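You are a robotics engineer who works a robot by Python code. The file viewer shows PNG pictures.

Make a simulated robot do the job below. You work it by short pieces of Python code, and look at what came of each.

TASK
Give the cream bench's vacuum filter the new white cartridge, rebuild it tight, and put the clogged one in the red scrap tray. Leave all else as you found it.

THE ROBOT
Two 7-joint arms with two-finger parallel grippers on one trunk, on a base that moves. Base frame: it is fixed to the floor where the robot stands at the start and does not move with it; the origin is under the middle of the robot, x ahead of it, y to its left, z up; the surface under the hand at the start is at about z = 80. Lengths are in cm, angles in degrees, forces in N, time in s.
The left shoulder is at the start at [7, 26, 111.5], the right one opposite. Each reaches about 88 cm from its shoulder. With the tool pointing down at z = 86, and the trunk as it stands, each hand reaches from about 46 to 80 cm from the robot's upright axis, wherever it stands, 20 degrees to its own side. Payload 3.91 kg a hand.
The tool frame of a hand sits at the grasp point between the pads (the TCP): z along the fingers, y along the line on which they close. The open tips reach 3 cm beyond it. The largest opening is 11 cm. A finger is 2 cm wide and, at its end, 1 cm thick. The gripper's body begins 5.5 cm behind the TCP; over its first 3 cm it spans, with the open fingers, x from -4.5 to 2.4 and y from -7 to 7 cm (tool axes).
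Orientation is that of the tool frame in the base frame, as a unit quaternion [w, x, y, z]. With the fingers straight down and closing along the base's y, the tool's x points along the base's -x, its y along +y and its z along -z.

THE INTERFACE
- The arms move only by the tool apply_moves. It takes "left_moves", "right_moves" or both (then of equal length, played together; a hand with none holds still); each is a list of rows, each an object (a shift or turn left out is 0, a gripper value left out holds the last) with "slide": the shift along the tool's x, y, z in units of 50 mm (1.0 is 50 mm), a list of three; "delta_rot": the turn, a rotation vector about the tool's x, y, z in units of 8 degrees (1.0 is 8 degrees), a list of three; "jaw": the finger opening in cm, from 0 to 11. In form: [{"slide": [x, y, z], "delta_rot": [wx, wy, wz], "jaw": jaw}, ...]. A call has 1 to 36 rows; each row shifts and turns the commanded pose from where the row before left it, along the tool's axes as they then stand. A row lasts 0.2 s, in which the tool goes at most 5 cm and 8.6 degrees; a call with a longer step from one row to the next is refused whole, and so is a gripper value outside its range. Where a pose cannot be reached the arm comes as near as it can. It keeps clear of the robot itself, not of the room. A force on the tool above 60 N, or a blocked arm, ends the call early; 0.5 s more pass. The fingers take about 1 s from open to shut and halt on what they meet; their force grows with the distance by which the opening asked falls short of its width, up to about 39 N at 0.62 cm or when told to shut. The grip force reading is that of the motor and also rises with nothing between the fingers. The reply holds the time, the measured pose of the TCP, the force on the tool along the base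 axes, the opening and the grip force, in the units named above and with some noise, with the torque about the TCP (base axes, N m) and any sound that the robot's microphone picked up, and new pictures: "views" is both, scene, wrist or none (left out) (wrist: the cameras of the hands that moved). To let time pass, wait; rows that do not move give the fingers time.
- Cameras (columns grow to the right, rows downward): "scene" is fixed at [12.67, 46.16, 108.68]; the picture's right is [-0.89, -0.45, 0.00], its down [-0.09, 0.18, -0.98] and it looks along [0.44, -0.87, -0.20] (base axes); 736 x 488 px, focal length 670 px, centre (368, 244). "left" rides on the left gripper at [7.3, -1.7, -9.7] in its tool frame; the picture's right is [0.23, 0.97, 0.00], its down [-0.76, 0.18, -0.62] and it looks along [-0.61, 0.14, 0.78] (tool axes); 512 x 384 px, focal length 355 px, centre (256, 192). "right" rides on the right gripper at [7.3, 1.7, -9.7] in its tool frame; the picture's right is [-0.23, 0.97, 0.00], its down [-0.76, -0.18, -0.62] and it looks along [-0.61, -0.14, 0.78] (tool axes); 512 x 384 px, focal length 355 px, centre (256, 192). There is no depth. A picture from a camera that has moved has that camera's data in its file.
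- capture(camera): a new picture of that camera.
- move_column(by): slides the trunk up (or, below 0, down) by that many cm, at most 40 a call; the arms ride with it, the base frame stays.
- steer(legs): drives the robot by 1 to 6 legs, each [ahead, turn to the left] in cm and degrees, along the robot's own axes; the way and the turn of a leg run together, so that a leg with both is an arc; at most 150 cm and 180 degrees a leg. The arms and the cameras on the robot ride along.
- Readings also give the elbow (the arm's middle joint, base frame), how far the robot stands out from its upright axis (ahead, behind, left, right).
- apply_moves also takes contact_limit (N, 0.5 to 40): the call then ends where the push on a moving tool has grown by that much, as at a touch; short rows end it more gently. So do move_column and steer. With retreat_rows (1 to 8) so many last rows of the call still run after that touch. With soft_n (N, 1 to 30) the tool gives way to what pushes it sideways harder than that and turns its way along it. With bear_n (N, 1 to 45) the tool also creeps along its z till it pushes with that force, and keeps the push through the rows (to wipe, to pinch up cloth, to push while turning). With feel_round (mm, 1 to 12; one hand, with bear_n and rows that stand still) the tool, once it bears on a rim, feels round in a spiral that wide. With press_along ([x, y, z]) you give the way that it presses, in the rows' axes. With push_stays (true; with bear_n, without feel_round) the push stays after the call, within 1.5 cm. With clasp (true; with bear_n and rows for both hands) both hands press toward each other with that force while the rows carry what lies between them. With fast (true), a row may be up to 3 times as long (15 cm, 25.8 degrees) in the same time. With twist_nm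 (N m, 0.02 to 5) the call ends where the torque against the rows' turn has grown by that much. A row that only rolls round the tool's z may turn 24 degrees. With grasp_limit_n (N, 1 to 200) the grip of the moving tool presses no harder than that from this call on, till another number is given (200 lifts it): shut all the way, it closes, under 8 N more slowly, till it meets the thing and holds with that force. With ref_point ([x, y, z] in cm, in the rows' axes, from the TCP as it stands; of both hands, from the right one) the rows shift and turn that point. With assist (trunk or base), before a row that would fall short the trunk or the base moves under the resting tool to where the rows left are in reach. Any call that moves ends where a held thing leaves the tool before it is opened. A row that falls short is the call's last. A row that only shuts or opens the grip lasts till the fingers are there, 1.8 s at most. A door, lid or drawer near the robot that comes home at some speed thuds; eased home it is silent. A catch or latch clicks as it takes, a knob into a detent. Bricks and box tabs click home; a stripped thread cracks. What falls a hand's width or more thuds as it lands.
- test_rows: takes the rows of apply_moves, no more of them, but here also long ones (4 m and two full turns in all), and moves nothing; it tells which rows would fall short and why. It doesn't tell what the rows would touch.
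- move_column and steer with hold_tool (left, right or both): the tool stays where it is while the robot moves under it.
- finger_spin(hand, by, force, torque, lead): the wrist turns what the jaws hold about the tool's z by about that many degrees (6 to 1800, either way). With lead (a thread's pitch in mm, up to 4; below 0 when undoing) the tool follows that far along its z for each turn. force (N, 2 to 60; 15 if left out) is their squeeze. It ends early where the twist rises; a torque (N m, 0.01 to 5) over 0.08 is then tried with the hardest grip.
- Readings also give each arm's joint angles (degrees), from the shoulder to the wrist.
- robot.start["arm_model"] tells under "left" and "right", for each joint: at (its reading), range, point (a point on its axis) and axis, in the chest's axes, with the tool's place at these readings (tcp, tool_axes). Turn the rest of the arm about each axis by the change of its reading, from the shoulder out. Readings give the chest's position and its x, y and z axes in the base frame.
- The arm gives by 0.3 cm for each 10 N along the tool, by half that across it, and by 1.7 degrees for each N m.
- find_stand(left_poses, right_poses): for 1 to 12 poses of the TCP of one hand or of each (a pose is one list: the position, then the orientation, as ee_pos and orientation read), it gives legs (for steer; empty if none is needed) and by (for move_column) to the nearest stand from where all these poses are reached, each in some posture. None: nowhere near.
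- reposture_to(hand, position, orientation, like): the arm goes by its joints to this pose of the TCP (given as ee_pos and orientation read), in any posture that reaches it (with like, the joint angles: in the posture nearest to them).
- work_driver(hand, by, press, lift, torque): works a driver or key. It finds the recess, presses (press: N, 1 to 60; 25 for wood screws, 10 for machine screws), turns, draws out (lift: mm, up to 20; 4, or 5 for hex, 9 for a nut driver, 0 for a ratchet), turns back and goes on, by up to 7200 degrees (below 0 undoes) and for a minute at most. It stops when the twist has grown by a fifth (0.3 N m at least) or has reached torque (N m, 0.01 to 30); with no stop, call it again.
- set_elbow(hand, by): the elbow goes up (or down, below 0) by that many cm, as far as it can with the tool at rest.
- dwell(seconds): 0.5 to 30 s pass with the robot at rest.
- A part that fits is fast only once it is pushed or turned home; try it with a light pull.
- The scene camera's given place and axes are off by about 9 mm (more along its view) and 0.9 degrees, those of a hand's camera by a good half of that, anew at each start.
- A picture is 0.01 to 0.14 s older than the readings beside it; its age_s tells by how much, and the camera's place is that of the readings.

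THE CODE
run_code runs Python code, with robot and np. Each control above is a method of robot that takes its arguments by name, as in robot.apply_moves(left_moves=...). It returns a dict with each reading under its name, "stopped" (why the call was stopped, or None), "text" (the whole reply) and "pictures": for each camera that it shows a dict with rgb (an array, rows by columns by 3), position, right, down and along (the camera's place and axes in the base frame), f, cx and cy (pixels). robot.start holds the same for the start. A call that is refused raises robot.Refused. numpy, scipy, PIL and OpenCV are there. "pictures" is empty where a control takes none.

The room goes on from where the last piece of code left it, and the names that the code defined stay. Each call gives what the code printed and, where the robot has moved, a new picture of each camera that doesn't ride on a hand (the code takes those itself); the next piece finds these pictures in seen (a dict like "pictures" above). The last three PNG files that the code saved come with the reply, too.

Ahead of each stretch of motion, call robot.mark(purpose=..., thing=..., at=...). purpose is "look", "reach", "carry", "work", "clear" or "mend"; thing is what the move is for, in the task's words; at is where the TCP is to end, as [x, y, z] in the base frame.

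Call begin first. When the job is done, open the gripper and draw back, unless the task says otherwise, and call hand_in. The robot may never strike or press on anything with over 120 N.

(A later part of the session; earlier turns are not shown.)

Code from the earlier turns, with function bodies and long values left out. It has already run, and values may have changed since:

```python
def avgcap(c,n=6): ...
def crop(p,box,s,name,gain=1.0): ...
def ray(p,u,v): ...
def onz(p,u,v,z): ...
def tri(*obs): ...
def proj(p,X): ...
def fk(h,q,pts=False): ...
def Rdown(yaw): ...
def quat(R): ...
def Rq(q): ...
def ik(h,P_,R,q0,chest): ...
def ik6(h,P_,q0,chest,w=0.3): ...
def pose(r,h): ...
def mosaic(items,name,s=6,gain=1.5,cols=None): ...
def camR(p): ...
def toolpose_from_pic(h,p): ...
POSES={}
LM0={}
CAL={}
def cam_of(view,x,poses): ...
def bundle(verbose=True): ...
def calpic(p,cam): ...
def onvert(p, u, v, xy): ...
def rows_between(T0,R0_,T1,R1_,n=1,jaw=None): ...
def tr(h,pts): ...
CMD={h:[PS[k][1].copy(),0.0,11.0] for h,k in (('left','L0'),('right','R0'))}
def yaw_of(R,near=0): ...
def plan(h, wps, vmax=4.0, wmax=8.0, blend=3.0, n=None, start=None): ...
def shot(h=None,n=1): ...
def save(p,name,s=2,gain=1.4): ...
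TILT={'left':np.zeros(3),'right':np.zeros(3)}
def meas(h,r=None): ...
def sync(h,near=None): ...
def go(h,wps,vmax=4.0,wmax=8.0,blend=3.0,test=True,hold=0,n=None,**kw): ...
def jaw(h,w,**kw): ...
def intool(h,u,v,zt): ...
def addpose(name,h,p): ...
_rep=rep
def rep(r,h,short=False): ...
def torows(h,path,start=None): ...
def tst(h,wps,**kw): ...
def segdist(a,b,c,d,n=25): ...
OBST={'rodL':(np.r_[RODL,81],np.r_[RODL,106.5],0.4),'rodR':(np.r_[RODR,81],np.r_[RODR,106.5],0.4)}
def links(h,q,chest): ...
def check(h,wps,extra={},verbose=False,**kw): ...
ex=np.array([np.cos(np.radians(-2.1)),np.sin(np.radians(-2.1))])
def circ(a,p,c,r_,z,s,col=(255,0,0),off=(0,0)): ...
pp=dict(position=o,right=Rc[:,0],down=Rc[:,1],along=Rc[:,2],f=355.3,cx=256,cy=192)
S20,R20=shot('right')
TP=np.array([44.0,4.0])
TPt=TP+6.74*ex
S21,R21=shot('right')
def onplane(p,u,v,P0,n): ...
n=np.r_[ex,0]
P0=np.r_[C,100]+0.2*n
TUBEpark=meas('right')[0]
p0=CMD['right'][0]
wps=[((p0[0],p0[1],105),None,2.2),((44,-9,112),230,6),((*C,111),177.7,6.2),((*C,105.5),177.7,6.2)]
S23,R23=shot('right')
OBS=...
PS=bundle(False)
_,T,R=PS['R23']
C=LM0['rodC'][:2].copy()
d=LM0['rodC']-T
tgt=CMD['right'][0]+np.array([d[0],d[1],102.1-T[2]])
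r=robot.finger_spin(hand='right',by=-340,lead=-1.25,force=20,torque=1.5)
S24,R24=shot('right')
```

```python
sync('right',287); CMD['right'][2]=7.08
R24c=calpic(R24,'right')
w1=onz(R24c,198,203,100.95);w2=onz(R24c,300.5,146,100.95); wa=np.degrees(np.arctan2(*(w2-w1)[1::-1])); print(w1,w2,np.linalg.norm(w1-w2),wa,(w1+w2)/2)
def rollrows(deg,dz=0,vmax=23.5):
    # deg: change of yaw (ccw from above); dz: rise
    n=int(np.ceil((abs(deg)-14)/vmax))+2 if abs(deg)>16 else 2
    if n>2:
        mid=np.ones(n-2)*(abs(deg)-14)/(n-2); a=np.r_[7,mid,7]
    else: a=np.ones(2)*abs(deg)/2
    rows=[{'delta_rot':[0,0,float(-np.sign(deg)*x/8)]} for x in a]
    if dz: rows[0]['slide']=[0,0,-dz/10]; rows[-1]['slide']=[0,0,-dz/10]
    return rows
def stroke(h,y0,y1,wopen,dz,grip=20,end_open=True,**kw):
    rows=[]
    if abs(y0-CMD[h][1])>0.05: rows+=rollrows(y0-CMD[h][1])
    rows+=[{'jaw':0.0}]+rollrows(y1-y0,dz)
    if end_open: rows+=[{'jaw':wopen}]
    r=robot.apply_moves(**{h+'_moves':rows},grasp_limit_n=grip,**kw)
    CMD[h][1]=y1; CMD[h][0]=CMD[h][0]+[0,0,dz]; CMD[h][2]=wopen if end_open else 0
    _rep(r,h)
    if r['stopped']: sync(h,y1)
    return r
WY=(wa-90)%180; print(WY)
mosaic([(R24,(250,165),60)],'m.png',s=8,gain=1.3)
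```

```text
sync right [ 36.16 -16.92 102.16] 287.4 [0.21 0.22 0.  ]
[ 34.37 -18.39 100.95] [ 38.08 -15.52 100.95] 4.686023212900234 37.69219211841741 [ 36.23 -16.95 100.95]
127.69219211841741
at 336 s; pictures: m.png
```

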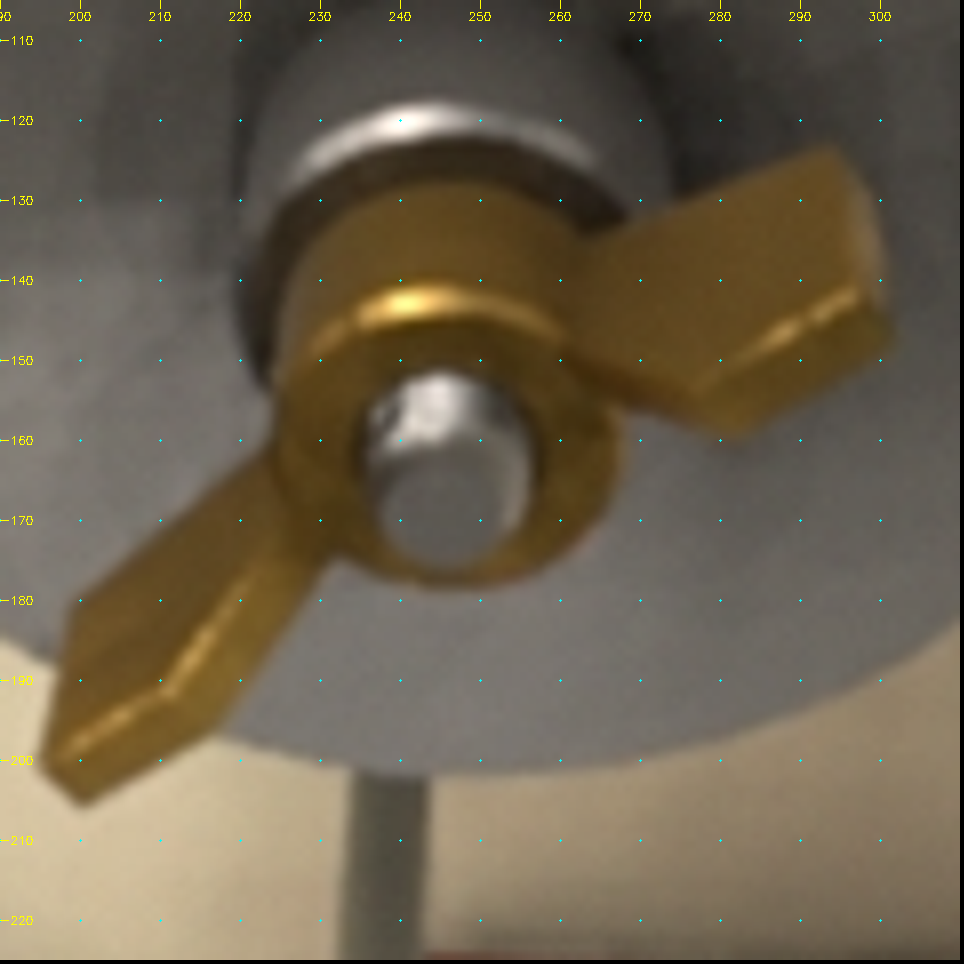

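```python
addpose('R24','right',R24); OBS+=[('R24','rodC',245.3,169.3,.8)]
print(intool('right',245.3,169.3,CMD['right'][0][2]-100.47))
TILT['right']=np.zeros(3)
robot.mark(purpose='work',thing='brass wing nut: unscrew',at=[*C,102.7])
r=stroke('right',127.7,307.7,5.9,0.0625)
S25,R25=shot('right'); save(R25,'r.png'); crop(S25,(390,90,520,250),7,'s.png',1.7)
```

```text
[-0.04 -0.03  1.69]
t=342.7 right pos[ 36.2  -16.93 102.21] fk[ 36.08 -17.02 102.2 ] cmd[ 36.16 -16.92 102.23] yaw 307.9 tilt[0. 0.] F[0.1, 0.5, 0.2] M[-0.02, 0.02, -0.01] w=5.88 gf=0.0 q=[90.5, 21.5, -117.7, 129.3, -67.7, -16.5, -113.5] chest=[-0.02, -0.08, 139.06] stop=None
    ["right joints allow a turn about the tool's z of: [280.0, -50.0]"]
at 343 s; pictures: scene, r.png, s.png
```

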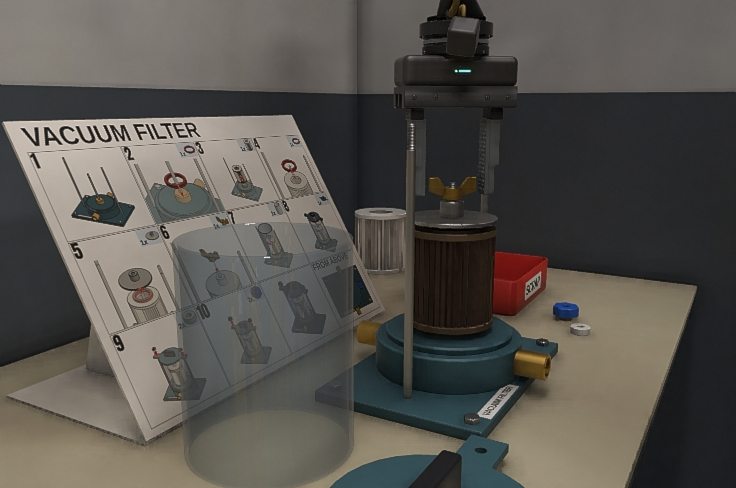

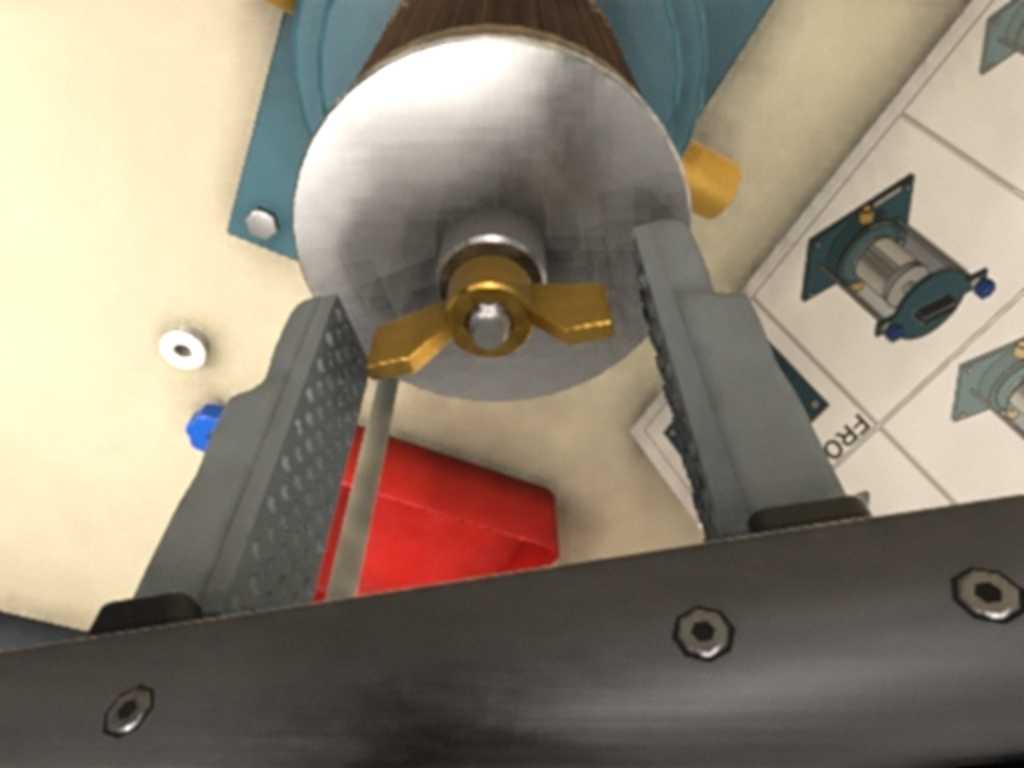

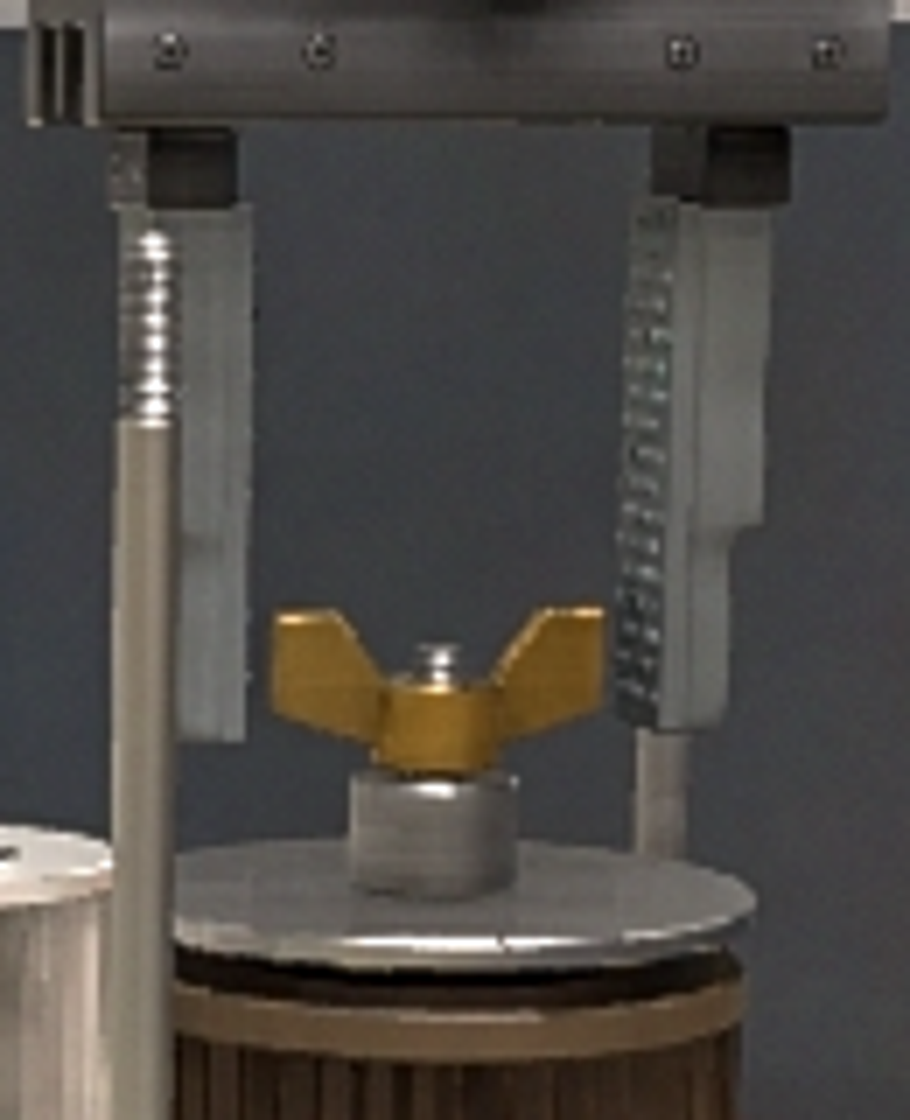

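```python
ims=[S23,S25]
for i in range(4):
    r=stroke('right',127.7,307.7,5.9,0.0625); ims.append(shot())
    assert not r['stopped']
r=stroke('right',127.7,307.7,5.9,0.0625,end_open=False); ims.append(shot())
r=go('right',[(CMD['right'][0]+[0,0,0.3],None)],vmax=0.15,contact_limit=4,hold=2); ims.append(shot())
mosaic([(p,(452,190),26) for p in ims],'m.png',s=7,gain=1.7,cols=4)
```

```text
t=348.4 right pos[ 36.27 -16.9  102.28] fk[ 36.19 -16.88 102.33] cmd[ 36.16 -16.92 102.29] yaw 307.9 tilt[-0.25 -0.26] F[0.3, 0.0, -0.7] M[-0.04, 0.02, 0.0] w=5.88 gf=0.0 q=[89.3, 21.5, -117.4, 128.3, -68.1, -17.0, -114.4] chest=[0.02, 0.03, 139.82] stop=None
    ["right joints allow a turn about the tool's z of: [280.0, -50.0]"]
t=354.3 right pos[ 36.12 -17.   102.27] fk[ 36.26 -17.09 102.29] cmd[ 36.16 -16.92 102.35] yaw 307.9 tilt[-0.31  0.15] F[-0.3, 0.2, -0.4] M[0.01, 0.01, -0.02] w=5.88 gf=0.0 q=[89.6, 21.9, -116.9, 129.0, -68.4, -16.8, -114.0] chest=[0.14, -0.14, 139.38] stop=None
    ["right joints allow a turn about the tool's z of: [280.0, -50.0]"]
t=360.0 right pos[ 36.15 -17.01 102.25] fk[ 36.11 -16.91 102.29] cmd[ 36.16 -16.92 102.41] yaw 307.9 tilt[-0.21  0.1 ] F[0.6, 0.1, -0.1] M[0.01, 0.04, 0.0] w=5.88 gf=0.1 q=[89.9, 21.8, -116.9, 129.2, -68.5, -16.6, -113.7] chest=[-0.02, 0.05, 139.2] stop=None
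    ["right joints allow a turn about the tool's z of: [280.0, -50.0]"]
t=366.3 right pos[ 36.22 -16.82 102.4 ] fk[ 36.26 -16.81 102.43] cmd[ 36.16 -16.92 102.48] yaw 308.0 tilt[-0.26 -0.  ] F[-0.2, -0.1, -0.7] M[-0.01, -0.01, -0.03] w=5.9 gf=0.0 q=[89.7, 21.6, -117.5, 128.7, -67.9, -16.9, -114.1] chest=[0.12, 0.12, 139.7] stop=None
    ["right joints allow a turn about the tool's z of: [280.0, -50.0]"]
t=371.9 right pos[ 36.2  -17.06 102.46] fk[ 36.12 -17.11 102.49] cmd[ 36.16 -16.92 102.54] yaw 308.0 tilt[0.05 0.1 ] F[1.0, -2.3, -0.2] M[-0.03, 0.01, -0.03] w=4.71 gf=18.9 q=[90.3, 21.6, -117.4, 129.4, -68.1, -16.6, -113.5] chest=[0.04, -0.15, 139.35] stop=None
    ["right joints allow a turn about the tool's z of: [280.0, -50.0]"]
t=373.4 right pos[ 36.2  -17.06 102.46] fk[ 36.15 -17.1  102.54] cmd[ 36.16 -16.92 102.84] yaw 307.8 tilt[0.15 0.05] F[0.1, -4.1, 1.6] M[-0.04, 0.01, 0.01] w=4.71 gf=18.2 q=[90.3, 21.6, -117.3, 129.4, -68.2, -16.6, -113.4] chest=[0.05, -0.15, 139.37] stop=stopped in row 5 (right hand): the force on the tool changed by as much as was asked; the commanded pose now lies on the row's line, as far along as the tool got
    ["right joints allow a turn about the tool's z of: [280.0, -50.0]", "stopped in row 5 (right hand): the force on the tool changed by as much as was asked; the commanded pose now lies on the row's line, as far along as the tool got"]
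    elbow [42.97, -37.62, 138.17] out [50.3, 28.4, 52.5, 45.0]
sync right [ 36.17 -17.05 102.53] 307.8 [ 0.01 -0.06  0.  ]
at 373 s; pictures: scene, m.png
```

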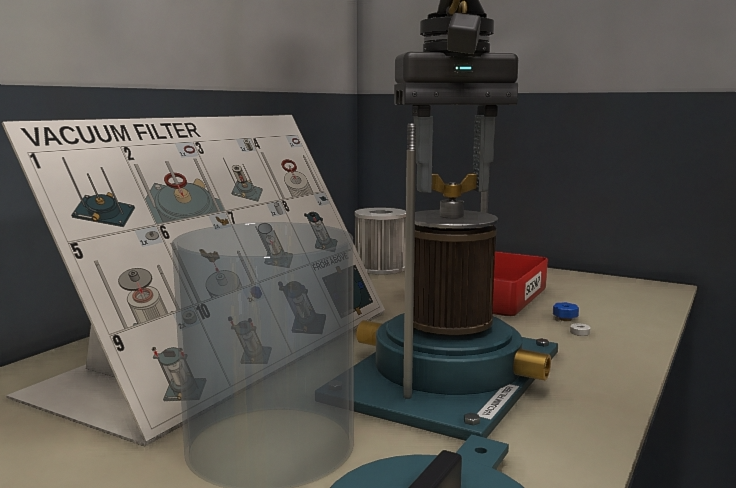

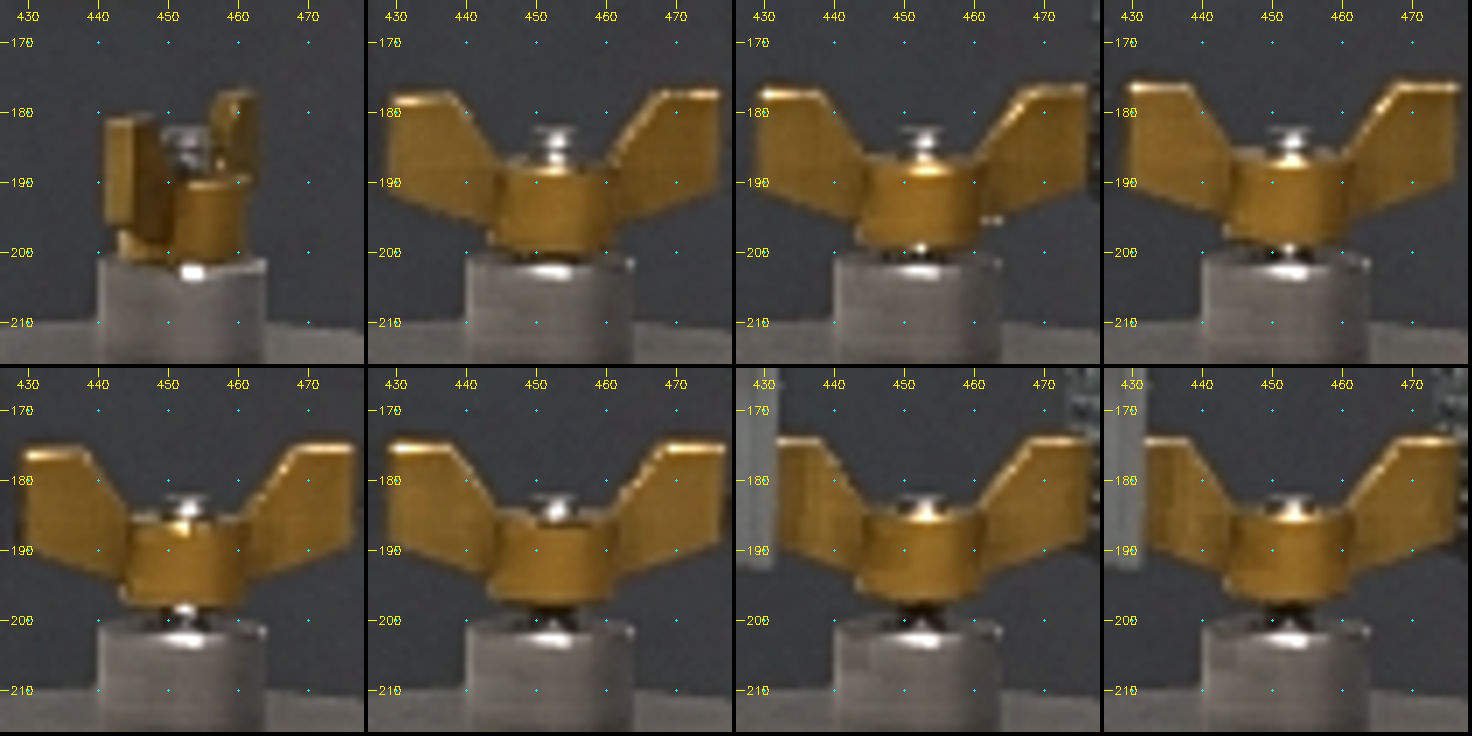

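```python
r=robot.apply_moves(right_moves=[{'jaw':5.9}]); CMD['right'][2]=5.9; rep(r,'right'); sync('right')
r=stroke('right',127.7,307.7,5.9,0.0625,end_open=False); ims=[shot()]
r=go('right',[(CMD['right'][0]+[0,0,0.4],None)],vmax=0.15,contact_limit=5,hold=2); ims.append(shot())
mosaic([(p,(452,190),26) for p in ims],'m.png',s=9,gain=1.7,cols=4)
```

```text
t=374.1 right pos[ 36.16 -16.94 102.54] fk[ 36.13 -16.82 102.57] cmd[ 36.17 -17.05 102.53] yaw 307.8 tilt[0. 0.] F[-0.3, -0.4, 0.4] M[0.01, -0.01, 0.03] w=5.91 gf=0.0 q=[90.3, 21.5, -117.3, 129.4, -68.1, -16.6, -113.3] chest=[0.05, 0.05, 139.39] stop=None
    ['left_mean force: [-0.01, 0.02, -0.05]', 'right_mean force: [0.37, -1.14, 0.13]', "right joints allow a turn about the tool's z of: [280.0, -50.0]"]
    elbow [43.37, -37.46, 138.15] out [50.3, 28.4, 52.5, 44.8]
sync right [ 36.11 -16.91 102.58] 307.8 [ 0.03  0.01 -0.  ]
t=380.1 right pos[ 36.24 -17.04 102.59] fk[ 36.04 -16.91 102.59] cmd[ 36.11 -16.91 102.64] yaw 307.9 tilt[-0.31 -0.11] F[-2.3, -1.1, -0.1] M[-0.05, 0.08, 0.0] w=4.69 gf=18.7 q=[90.1, 21.7, -117.0, 129.2, -68.4, -16.3, -113.6] chest=[-0.08, 0.04, 139.43] stop=None
    ["right joints allow a turn about the tool's z of: [280.0, -50.0]"]
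t=381.7 right pos[ 36.32 -17.07 102.85] fk[ 36.05 -16.92 102.84] cmd[ 36.11 -16.91 103.04] yaw 307.9 tilt[-0.31 -0.11] F[-2.8, 0.1, -1.0] M[-0.06, 0.06, -0.01] w=4.69 gf=18.8 q=[90.4, 21.7, -116.8, 129.4, -68.6, -15.9, -113.4] chest=[-0.09, 0.02, 139.43] stop=None
    ['left_mean force: [-0.06, 0.14, 0.15]', 'right_mean force: [-2.04, -0.73, -1.92]', "right joints allow a turn about the tool's z of: [280.0, -50.0]"]
    elbow [43.27, -37.49, 138.3] out [50.2, 28.4, 52.5, 44.9]
at 382 s; pictures: scene, m.png
```

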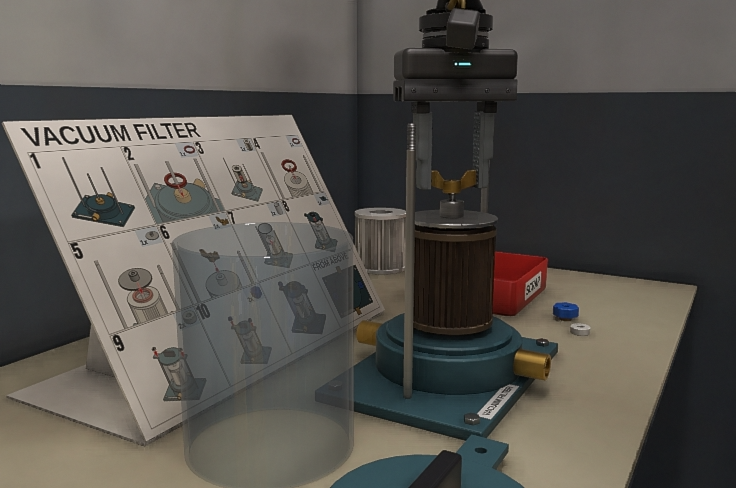

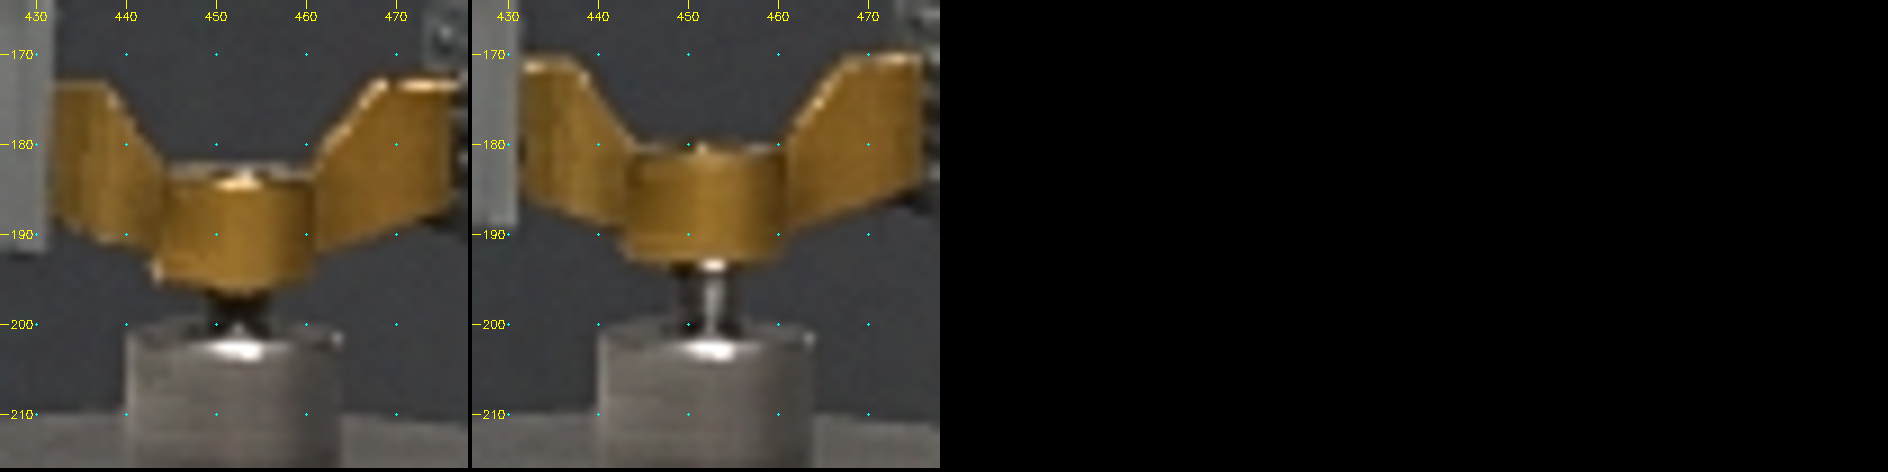

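```python
sync('right'); WP=np.array([45.0,-34.5]); p0=CMD['right'][0]+[-0.05,0,0]
OBST['tube']=(np.r_[TP,80],np.r_[TP,98],7.0); OBST['cart']=(np.r_[C,86],np.r_[C,96],4.5)
wps=[((p0[0],p0[1],107.5),None),((45.5,-22,107),290),((*WP,100),268),((*WP,84.8),268)]
check('right',wps,blend=[2,4,4],vmax=3.0)
print('cap');check('right',[((*C,107),None),((25,-13,101),268),((22,-9.8,92),268),((22,-9.8,83.5),268)])
robot.mark(purpose='carry',thing='brass wing nut to the bench',at=[*WP,83.5])
r=go('right',[((p0[0],p0[1],104.6),None)],vmax=0.7,contact_limit=8)
assert not r['stopped']
r=go('right',wps,blend=[2,4,4],vmax=3.0)
r=go('right',[((*WP,82.9),268)],vmax=0.3,contact_limit=2.5)
S26,R26=shot('right'); save(R26,'r.png')
```

```text
sync right [ 36.15 -17.03 102.86] 307.9 [-0.07  0.27  0.  ]
elbow y min -52.0 joint margin 11 end q [  59.   43.  -99.   86.  -58.  -20. -140.] {('body', 'rodR'): (np.float64(4.2), array([ 45., -30., 103.]))}
cap
elbow y min -36.7 joint margin 2 end q [  55.    7. -123.  111.  -67.  -45.  -73.] {('upper', 'rodR'): (np.float64(3.2), array([ 22., -10.,  84.])), ('elbow', 'rodR'): (np.float64(2.0), array([ 22., -10.,  84.])), ('fore', 'rodL'): (np.float64(3.0), array([ 22., -10.,  84.])), ('fore', 'rodR'): (np.float64(2.7), array([ 22., -10.,  84.])), ('wrist', 'rodL'): (np.float64(3.5), array([ 22., -10.,  84.])), ('body', 'rodL'): (np.float64(4.9), array([ 29., -14., 103.])), ('body', 'rodR'): (np.float64(4.8), array([ 36., -17., 104.])), ('body', 'cart'): (np.float64(3.2), array([ 22., -10.,  87.]))}
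t=383.3 right pos[ 36.19 -16.97 104.61] fk[ 36.07 -16.87 104.61] cmd[ 36.1  -17.03 104.6 ] yaw 307.8 tilt[-0.1   0.05] F[0.7, 0.1, -0.4] M[-0.03, 0.0, -0.05] w=4.69 gf=18.4 q=[92.7, 21.9, -115.6, 131.5, -69.4, -13.9, -111.4] chest=[-0.04, 0.04, 139.43] stop=None
    ["right joints allow a turn about the tool's z of: [280.0, -60.0]"]
    elbow [43.03, -37.31, 139.84] out [50.1, 28.4, 52.5, 45.1]
t=386.9 right pos[ 45.01 -34.42  84.68] fk[ 45.04 -34.4   84.65] cmd[ 45.  -34.5  84.8] yaw 267.7 tilt[-0.24  0.41] F[0.5, 0.3, -0.6] M[0.01, 0.0, -0.01] w=4.69 gf=19.6 q=[71.9, 39.7, -122.9, 88.5, -44.9, -12.5, -130.0] chest=[0.04, -0.07, 139.05] stop=None
    ["right joints allow a turn about the tool's z of: [330.0, -50.0]"]
    elbow [35.94, -48.09, 128.15] out [52.4, 28.4, 52.4, 56.5]
t=389.0 right pos[ 45.   -34.44  83.38] fk[ 45.   -34.36  83.34] cmd[ 45.  -34.5  82.9] yaw 267.7 tilt[-0.24  0.41] F[0.2, 1.0, 0.3] M[-0.03, 0.03, 0.0] w=4.69 gf=18.5 q=[70.3, 38.8, -123.0, 86.2, -43.6, -12.1, -131.0] chest=[0.06, -0.06, 139.05] stop=stopped in row 8 (right hand): the force on the tool changed by as much as was asked; the commanded pose now lies on the row's line, as far along as the tool got
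    ["right joints allow a turn about the tool's z of: [330.0, -50.0]", "stopped in row 8 (right hand): the force on the tool changed by as much as was asked; the commanded pose now lies on the row's line, as far along as the tool got"]
    elbow [35.69, -47.81, 126.91] out [52.4, 28.4, 52.5, 56.0]
sync right [ 45.01 -34.44  83.41] 267.7 [0.38 0.19 0.  ]
at 389 s; pictures: scene, r.png
```

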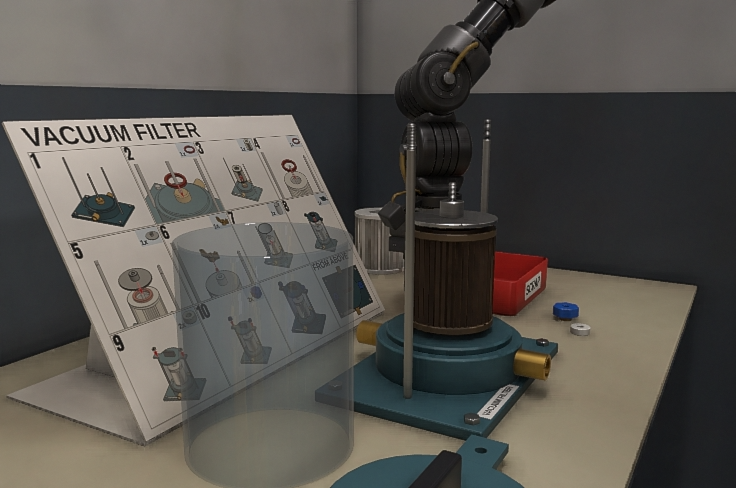

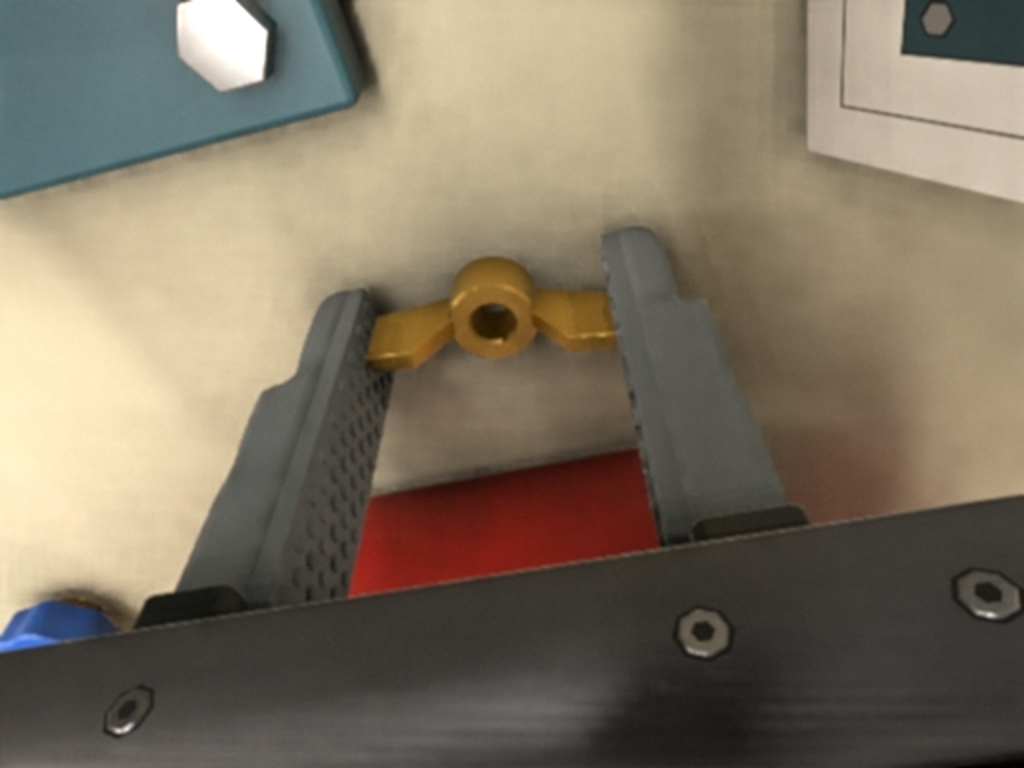

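```python
WPpose=CMD['right'][0].copy()
robot.mark(purpose='clear',thing='brass wing nut',at=[*WP,88])
jaw('right',5.9)
S27,R27=shot('right')
wps=[((*WPpose[:2],91),None),((45.5,-29,104),250),((41,-18,108),230,4.5),((*C,107.5),223,4.0),((*C,103),223,4.0)]
check('right',wps,blend=[3,4,3,2],vmax=3.0)
robot.mark(purpose='reach',thing='steel cap on the cartridge',at=[*C,100.2])
r=go('right',wps,blend=[3,4,3,2],vmax=3.0,hold=1)
S28,R28=shot('right'); addpose('R28','right',R28); save(R28,'r.png')
mosaic([(R28,(246,155),40),(S28,(452,190),40),(R27,(246,160),80)],'m.png',s=7,gain=1.4,cols=3)
```

```text
t=389.8 right pos[ 45.   -34.44  83.36] fk[ 44.99 -34.4   83.29] cmd[ 45.01 -34.44  83.41] yaw 267.7 tilt[-0.24  0.41] F[-0.5, 0.3, -0.8] M[-0.01, -0.01, 0.01] w=5.89 gf=0.1 q=[70.2, 38.8, -123.0, 86.1, -43.5, -12.2, -131.1] chest=[0.04, -0.04, 139.05] stop=None
    ['left_mean force: [-0.34, -0.33, -0.07]', 'right_mean force: [-0.31, 0.17, 0.0]', "right joints allow a turn about the tool's z of: [330.0, -50.0]"]
    elbow [35.69, -47.81, 126.91] out [52.3, 28.4, 52.5, 56.0]
elbow y min -51.2 joint margin 11 end q [  94.   20. -121.  130.  -64.  -16.  -28.] {('body', 'rodR'): (np.float64(2.6), array([ 45., -30., 101.]))}
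t=393.7 right pos[ 36.03 -17.02 103.07] fk[ 35.95 -16.95 103.15] cmd[ 36.17 -17.02 103.  ] yaw 223.1 tilt[-0.21 -0.08] F[-0.3, 0.1, 0.3] M[-0.01, -0.02, 0.0] w=4.02 gf=0.0 q=[89.9, 22.1, -115.4, 130.0, -70.1, -15.8, -28.0] chest=[-0.05, 0.04, 139.46] stop=None
    ["right joints allow a turn about the tool's z of: [200.0, -140.0]"]
    elbow [43.25, -37.57, 137.93] out [50.2, 28.4, 52.6, 45.1]
at 394 s; pictures: scene, r.png
```

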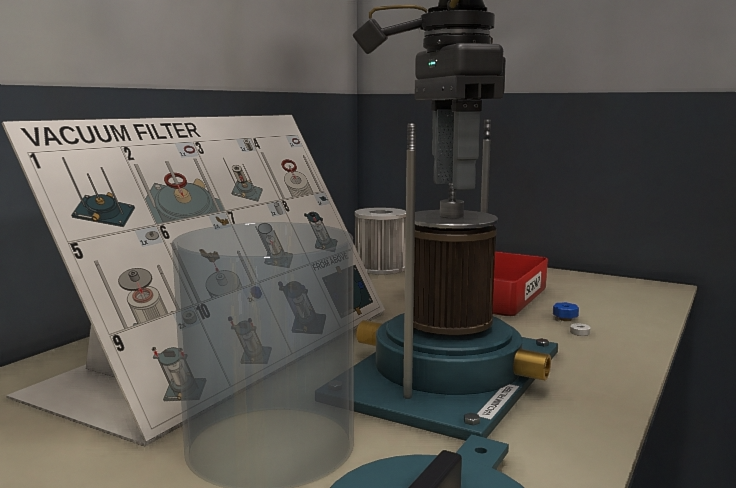

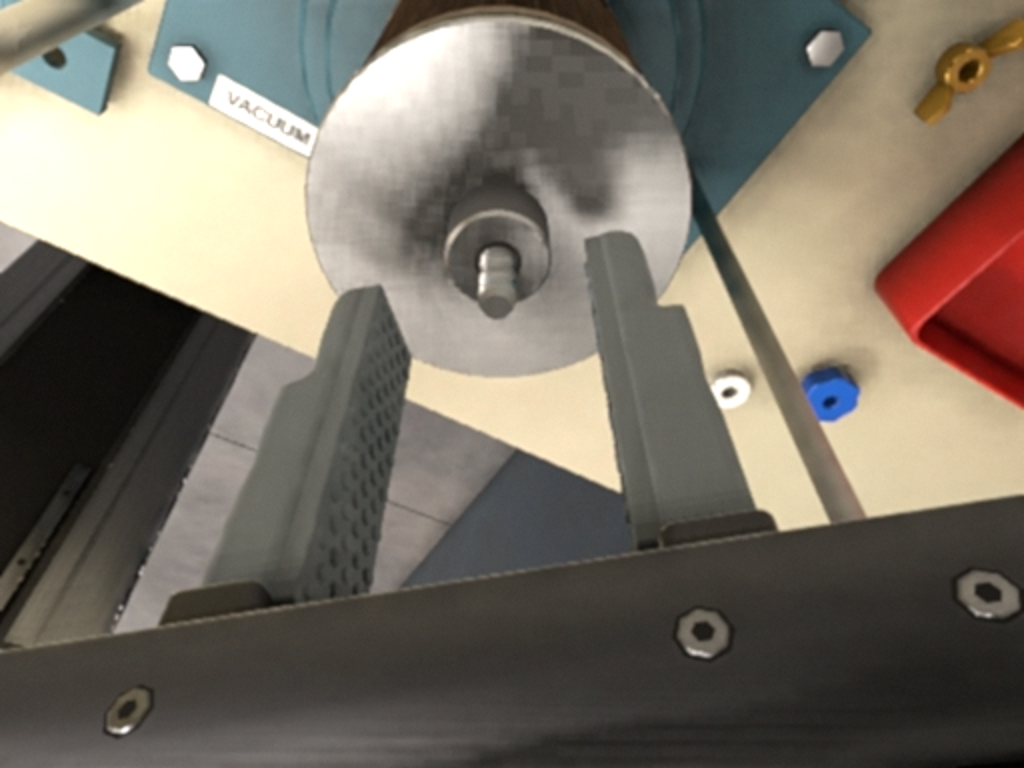

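```python
mosaic([(R28,(246,140),36),(S28,(452,200),48)],'m.png',s=8,gain=1.4)
print(POSES['R28'][1],intool('right',248.3,153.5,POSES['R28'][1][2]-100.47))
```

```text
[ 35.99 -17.02 103.09] [0.06 0.1  2.62]
at 394 s; pictures: m.png
```

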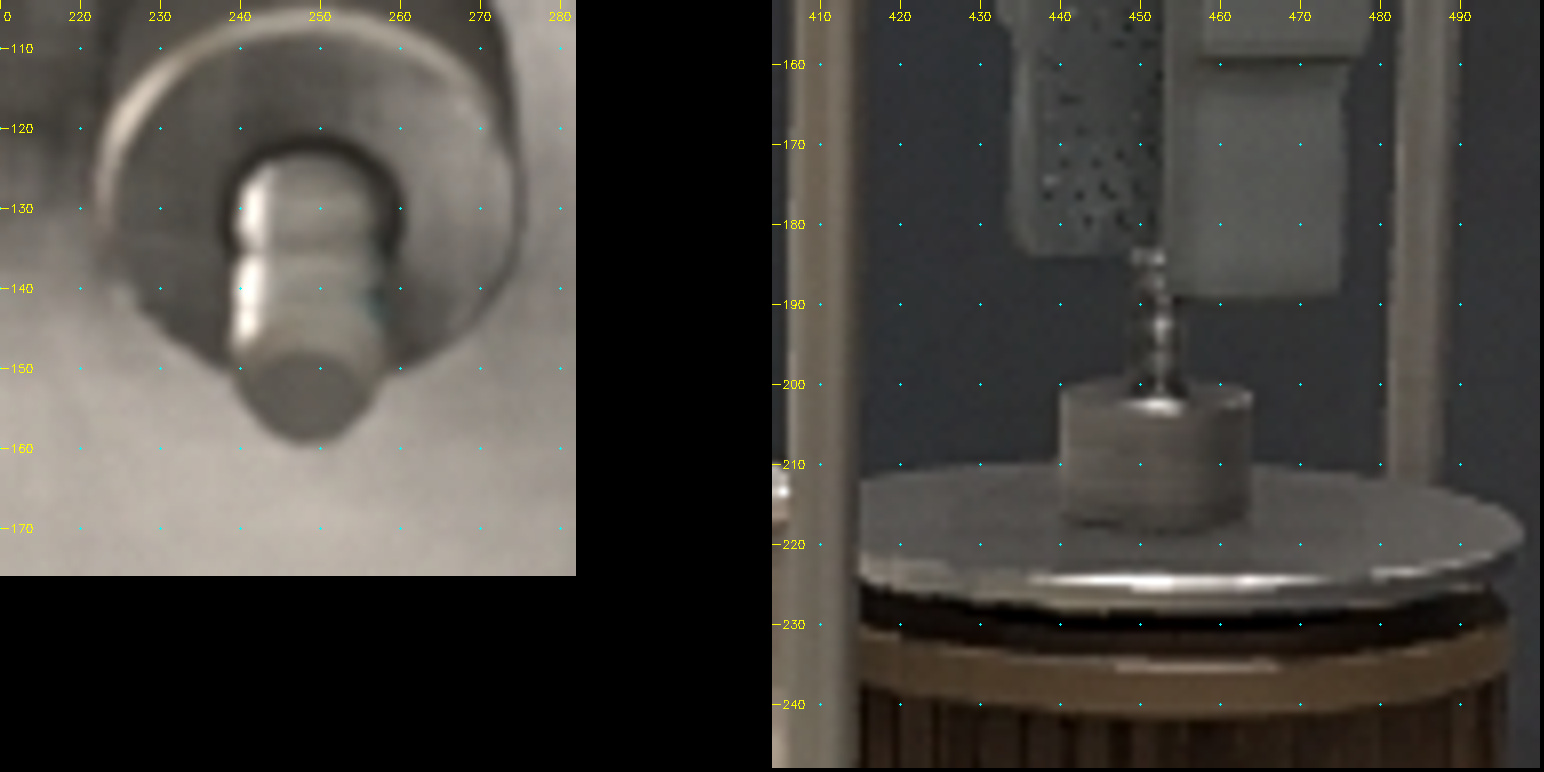

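```python
OBS+=[('R28','rodC',248.3,153.8,.6)]
T,R=POSES['R28'][1:]; d=R@intool('right',248.3,153.8,T[2]-100.47)
tgt=CMD['right'][0]+np.array([d[0],d[1],100.3-T[2]]); print(tgt)
r=go('right',[(tgt,223,3.3)],vmax=1.2)
r=jaw('right',0,grasp_limit_n=25)
CAPgrip=meas('right')[0]; print(CAPgrip); S29,R29=shot('right')
CP=np.array([21.8,-29.0])
robot.mark(purpose='carry',thing='steel cap to the bench',at=[*CP,83.6])
r=go('right',[(tgt+[0,0,5.5],None)],vmax=0.9,contact_limit=10,hold=2)
S30,R30=shot('right'); save(R30,'r.png'); crop(S30,(390,110,520,260),8,'s.png',1.7)
```

```text
[ 36.27 -17.07 100.21]
t=395.0 right pos[ 36.17 -17.09 100.22] fk[ 36.1  -16.96 100.28] cmd[ 36.27 -17.07 100.21] yaw 223.1 tilt[-0.43 -0.17] F[-0.3, 0.2, 0.0] M[-0.03, 0.03, 0.0] w=3.35 gf=0.1 q=[85.9, 22.1, -116.5, 126.2, -69.0, -18.9, -31.6] chest=[-0.03, 0.01, 139.46] stop=None
    ["right joints allow a turn about the tool's z of: [200.0, -140.0]"]
    elbow [43.05, -37.88, 135.57] out [50.1, 28.4, 52.5, 44.9]
t=396.0 right pos[ 36.18 -17.07 100.2 ] fk[ 36.09 -16.89 100.29] cmd[ 36.27 -17.07 100.21] yaw 222.9 tilt[-0.06 -0.15] F[-0.8, -0.9, 0.4] M[-0.03, 0.01, 0.01] w=2.32 gf=22.8 q=[85.9, 22.1, -116.5, 126.3, -68.9, -19.1, -31.6] chest=[-0.04, 0.02, 139.46] stop=None
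    ['left_mean force: [-0.36, 0.12, 0.03]', 'right_mean force: [-0.04, 0.0, 0.51]', "right joints allow a turn about the tool's z of: [200.0, -140.0]"]
    elbow [43.04, -37.46, 135.41] out [50.1, 28.4, 52.5, 45.0]
[ 36.15 -17.03 100.27]
t=399.0 right pos[ 36.21 -17.   105.66] fk[ 36.09 -17.03 105.84] cmd[ 36.27 -17.07 105.71] yaw 223.1 tilt[-0.06 -0.15] F[0.7, 0.3, -0.6] M[-0.04, 0.02, 0.03] w=2.32 gf=23.2 q=[93.5, 22.3, -114.2, 132.4, -70.6, -12.5, -25.8] chest=[-0.06, -0.04, 139.69] stop=None
    ['left_mean force: [0.27, 0.04, -0.08]', 'right_mean force: [0.26, -0.39, -1.18]', "right joints allow a turn about the tool's z of: [190.0, -140.0]"]
    elbow [43.25, -37.76, 140.42] out [50.0, 28.4, 52.6, 45.3]
at 399 s; pictures: scene, r.png, s.png
```

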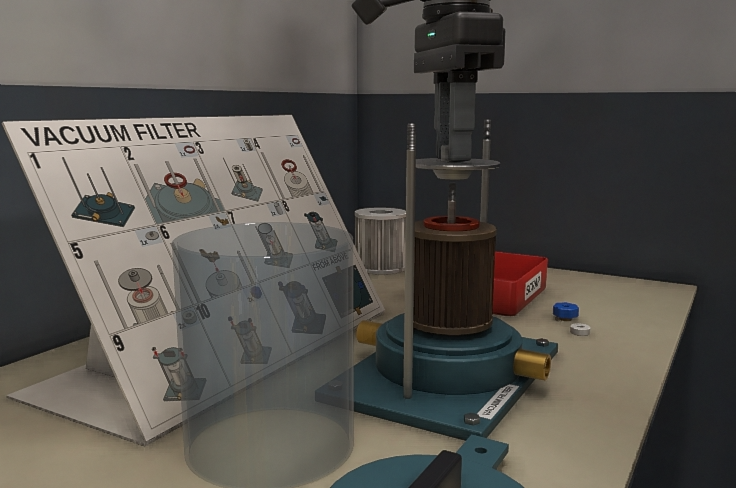

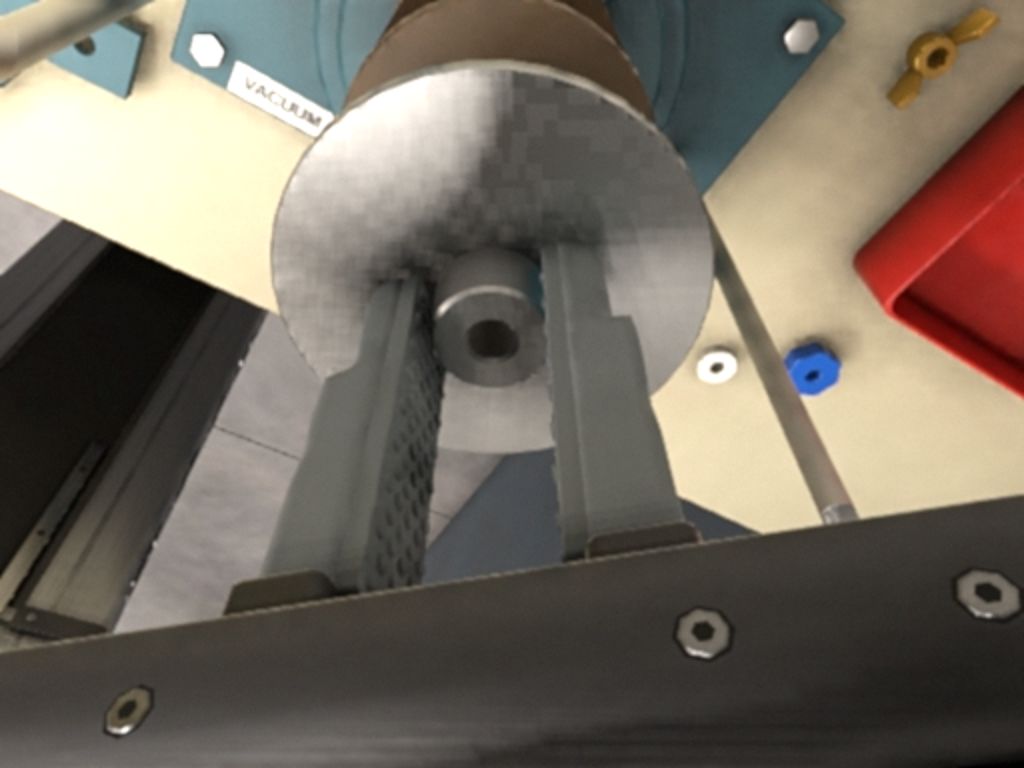

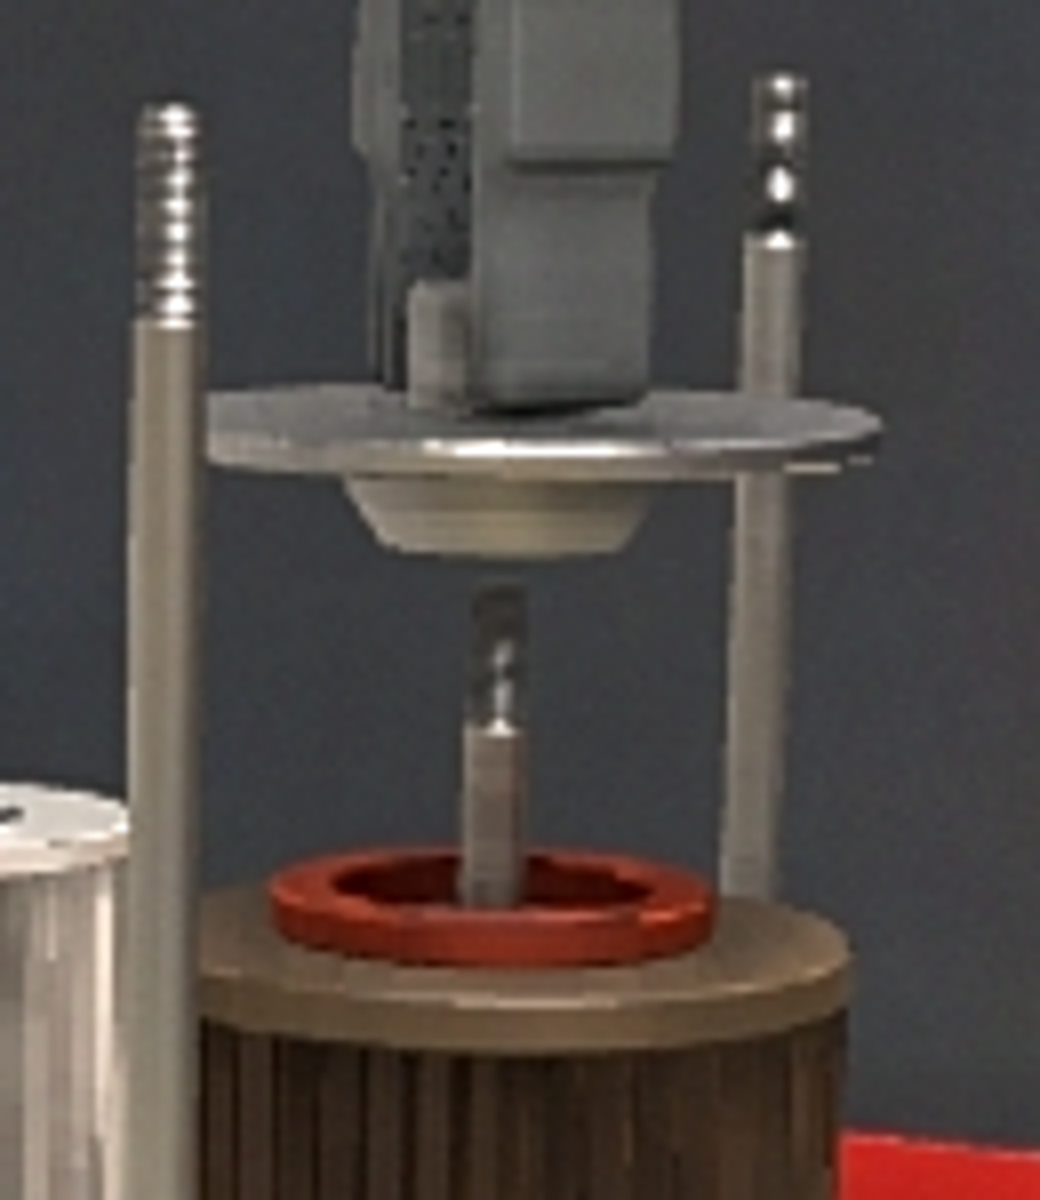

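```python
CAPcmd=tgt.copy()
p0=CMD['right'][0]
for cand in ([((p0[0],p0[1],106.8),None),((28.5,-17.5,106),None),((24,-22,96),None),((*CP,89.5),None),((*CP,85.8),None)],):
    check('right',cand,blend=[1,3,3,2],vmax=2.8); print(tst('right',cand))
cand2=[((p0[0],p0[1],106.8),None),((46,-19,106),None),((54,-38,100),None),((55.5,-41,85.8),None)]
check('right',cand2); print(tst('right',cand2))
```

```text
elbow y min -52.9 joint margin 0 end q [  42.   50. -102.  123.  -59.  -52.  -71.] {('fore', 'rodR'): (np.float64(4.8), array([ 22., -29.,  86.])), ('wrist', 'rodR'): (np.float64(4.8), array([ 22., -29.,  86.])), ('body', 'rodR'): (np.float64(4.2), array([ 26., -20., 101.])), ('cam', 'rodR'): (np.float64(4.5), array([ 22., -29.,  86.])), ('cam', 'cart'): (np.float64(3.5), array([ 23., -26.,  93.]))}
right hand would fall short: row 2, 3 (row 2: joint 3, 4 at its end (1 is at the shoulder); short by 1.9 cm and 0.0 degrees; another posture of the arm reaches the last pose; with assist the robot looks for a place from which the rows are in reach)
elbow y min -49.5 joint margin 12 end q [  64.   35.  -98.   52.  -58.   -3. -115.] {}
every row is in reach
at 399 s; pictures: scene
```

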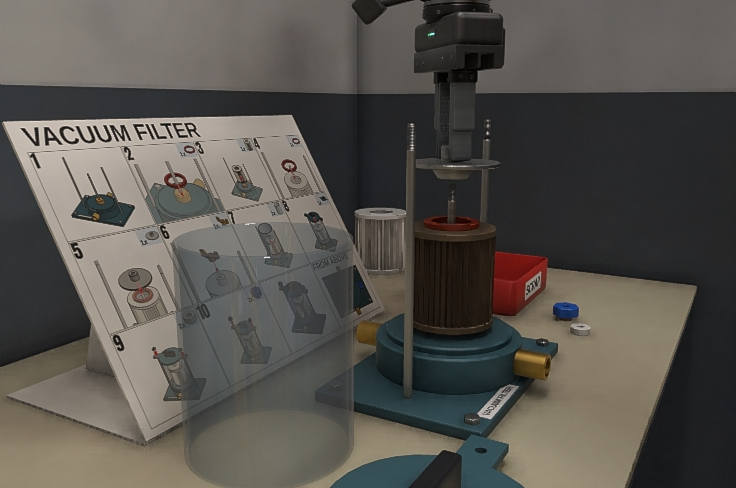

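```python
CP=np.array([21.7,-26.0])
wps=[((p0[0],p0[1],106.8),None),((30.5,-14,105.6),None),((25.5,-14.5,100),None),((22.5,-23,92),None),((*CP,88.5),None),((*CP,85.8),None)]
check('right',wps,blend=[0.8,3,3,3,1.5],vmax=2.6)
robot.mark(purpose='carry',thing='steel cap to the bench',at=[*CP,84.7])
r=go('right',wps,blend=[0.8,3,3,3,1.5],vmax=2.6)
r=go('right',[((*CP,84.0),None)],vmax=0.3,contact_limit=3)
S31,R31=shot('right'); save(R31,'r.png')
```

```text
elbow y min -49.3 joint margin 3 end q [  47.   42. -110.  124.  -62.  -52.  -60.] {('fore', 'rodR'): (np.float64(3.0), array([ 22., -26.,  86.])), ('wrist', 'rodR'): (np.float64(3.0), array([ 22., -26.,  86.])), ('cam', 'rodL'): (np.float64(3.6), array([ 27., -14., 101.])), ('cam', 'cart'): (np.float64(2.2), array([ 22., -26.,  86.]))}
t=402.5 right pos[ 21.88 -26.13  85.87] fk[ 21.67 -26.07  85.89] cmd[ 21.7 -26.   85.8] yaw 223.1 tilt[-0.06 -0.15] F[-0.3, -0.2, -0.8] M[0.0, -0.04, 0.0] w=2.32 gf=23.0 q=[57.5, 38.2, -124.8, 125.4, -53.9, -51.2, -54.9] chest=[-0.04, 0.02, 139.05] stop=None
    ["right joints allow a turn about the tool's z of: [230.0, -120.0]"]
    elbow [32.38, -47.26, 120.65] out [47.4, 28.4, 52.4, 55.3]
t=404.4 right pos[ 21.59 -25.92  84.78] fk[ 21.62 -26.    84.79] cmd[ 21.7 -26.   84. ] yaw 222.9 tilt[-0.06 -0.15] F[-0.4, -0.5, 0.6] M[0.02, 0.02, 0.01] w=2.32 gf=22.9 q=[55.9, 38.5, -124.3, 123.3, -51.5, -51.2, -58.2] chest=[-0.03, 0.03, 139.04] stop=stopped in row 7 (right hand): the force on the tool changed by as much as was asked; the commanded pose now lies on the row's line, as far along as the tool got
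    ["right joints allow a turn about the tool's z of: [230.0, -120.0]", "stopped in row 7 (right hand): the force on the tool changed by as much as was asked; the commanded pose now lies on the row's line, as far along as the tool got"]
    elbow [32.01, -47.77, 120.2] out [47.4, 28.4, 52.4, 55.5]
sync right [ 21.63 -26.01  84.8 ] 223.0 [-0.09  0.14 -0.  ]
at 404 s; pictures: scene, r.png
```

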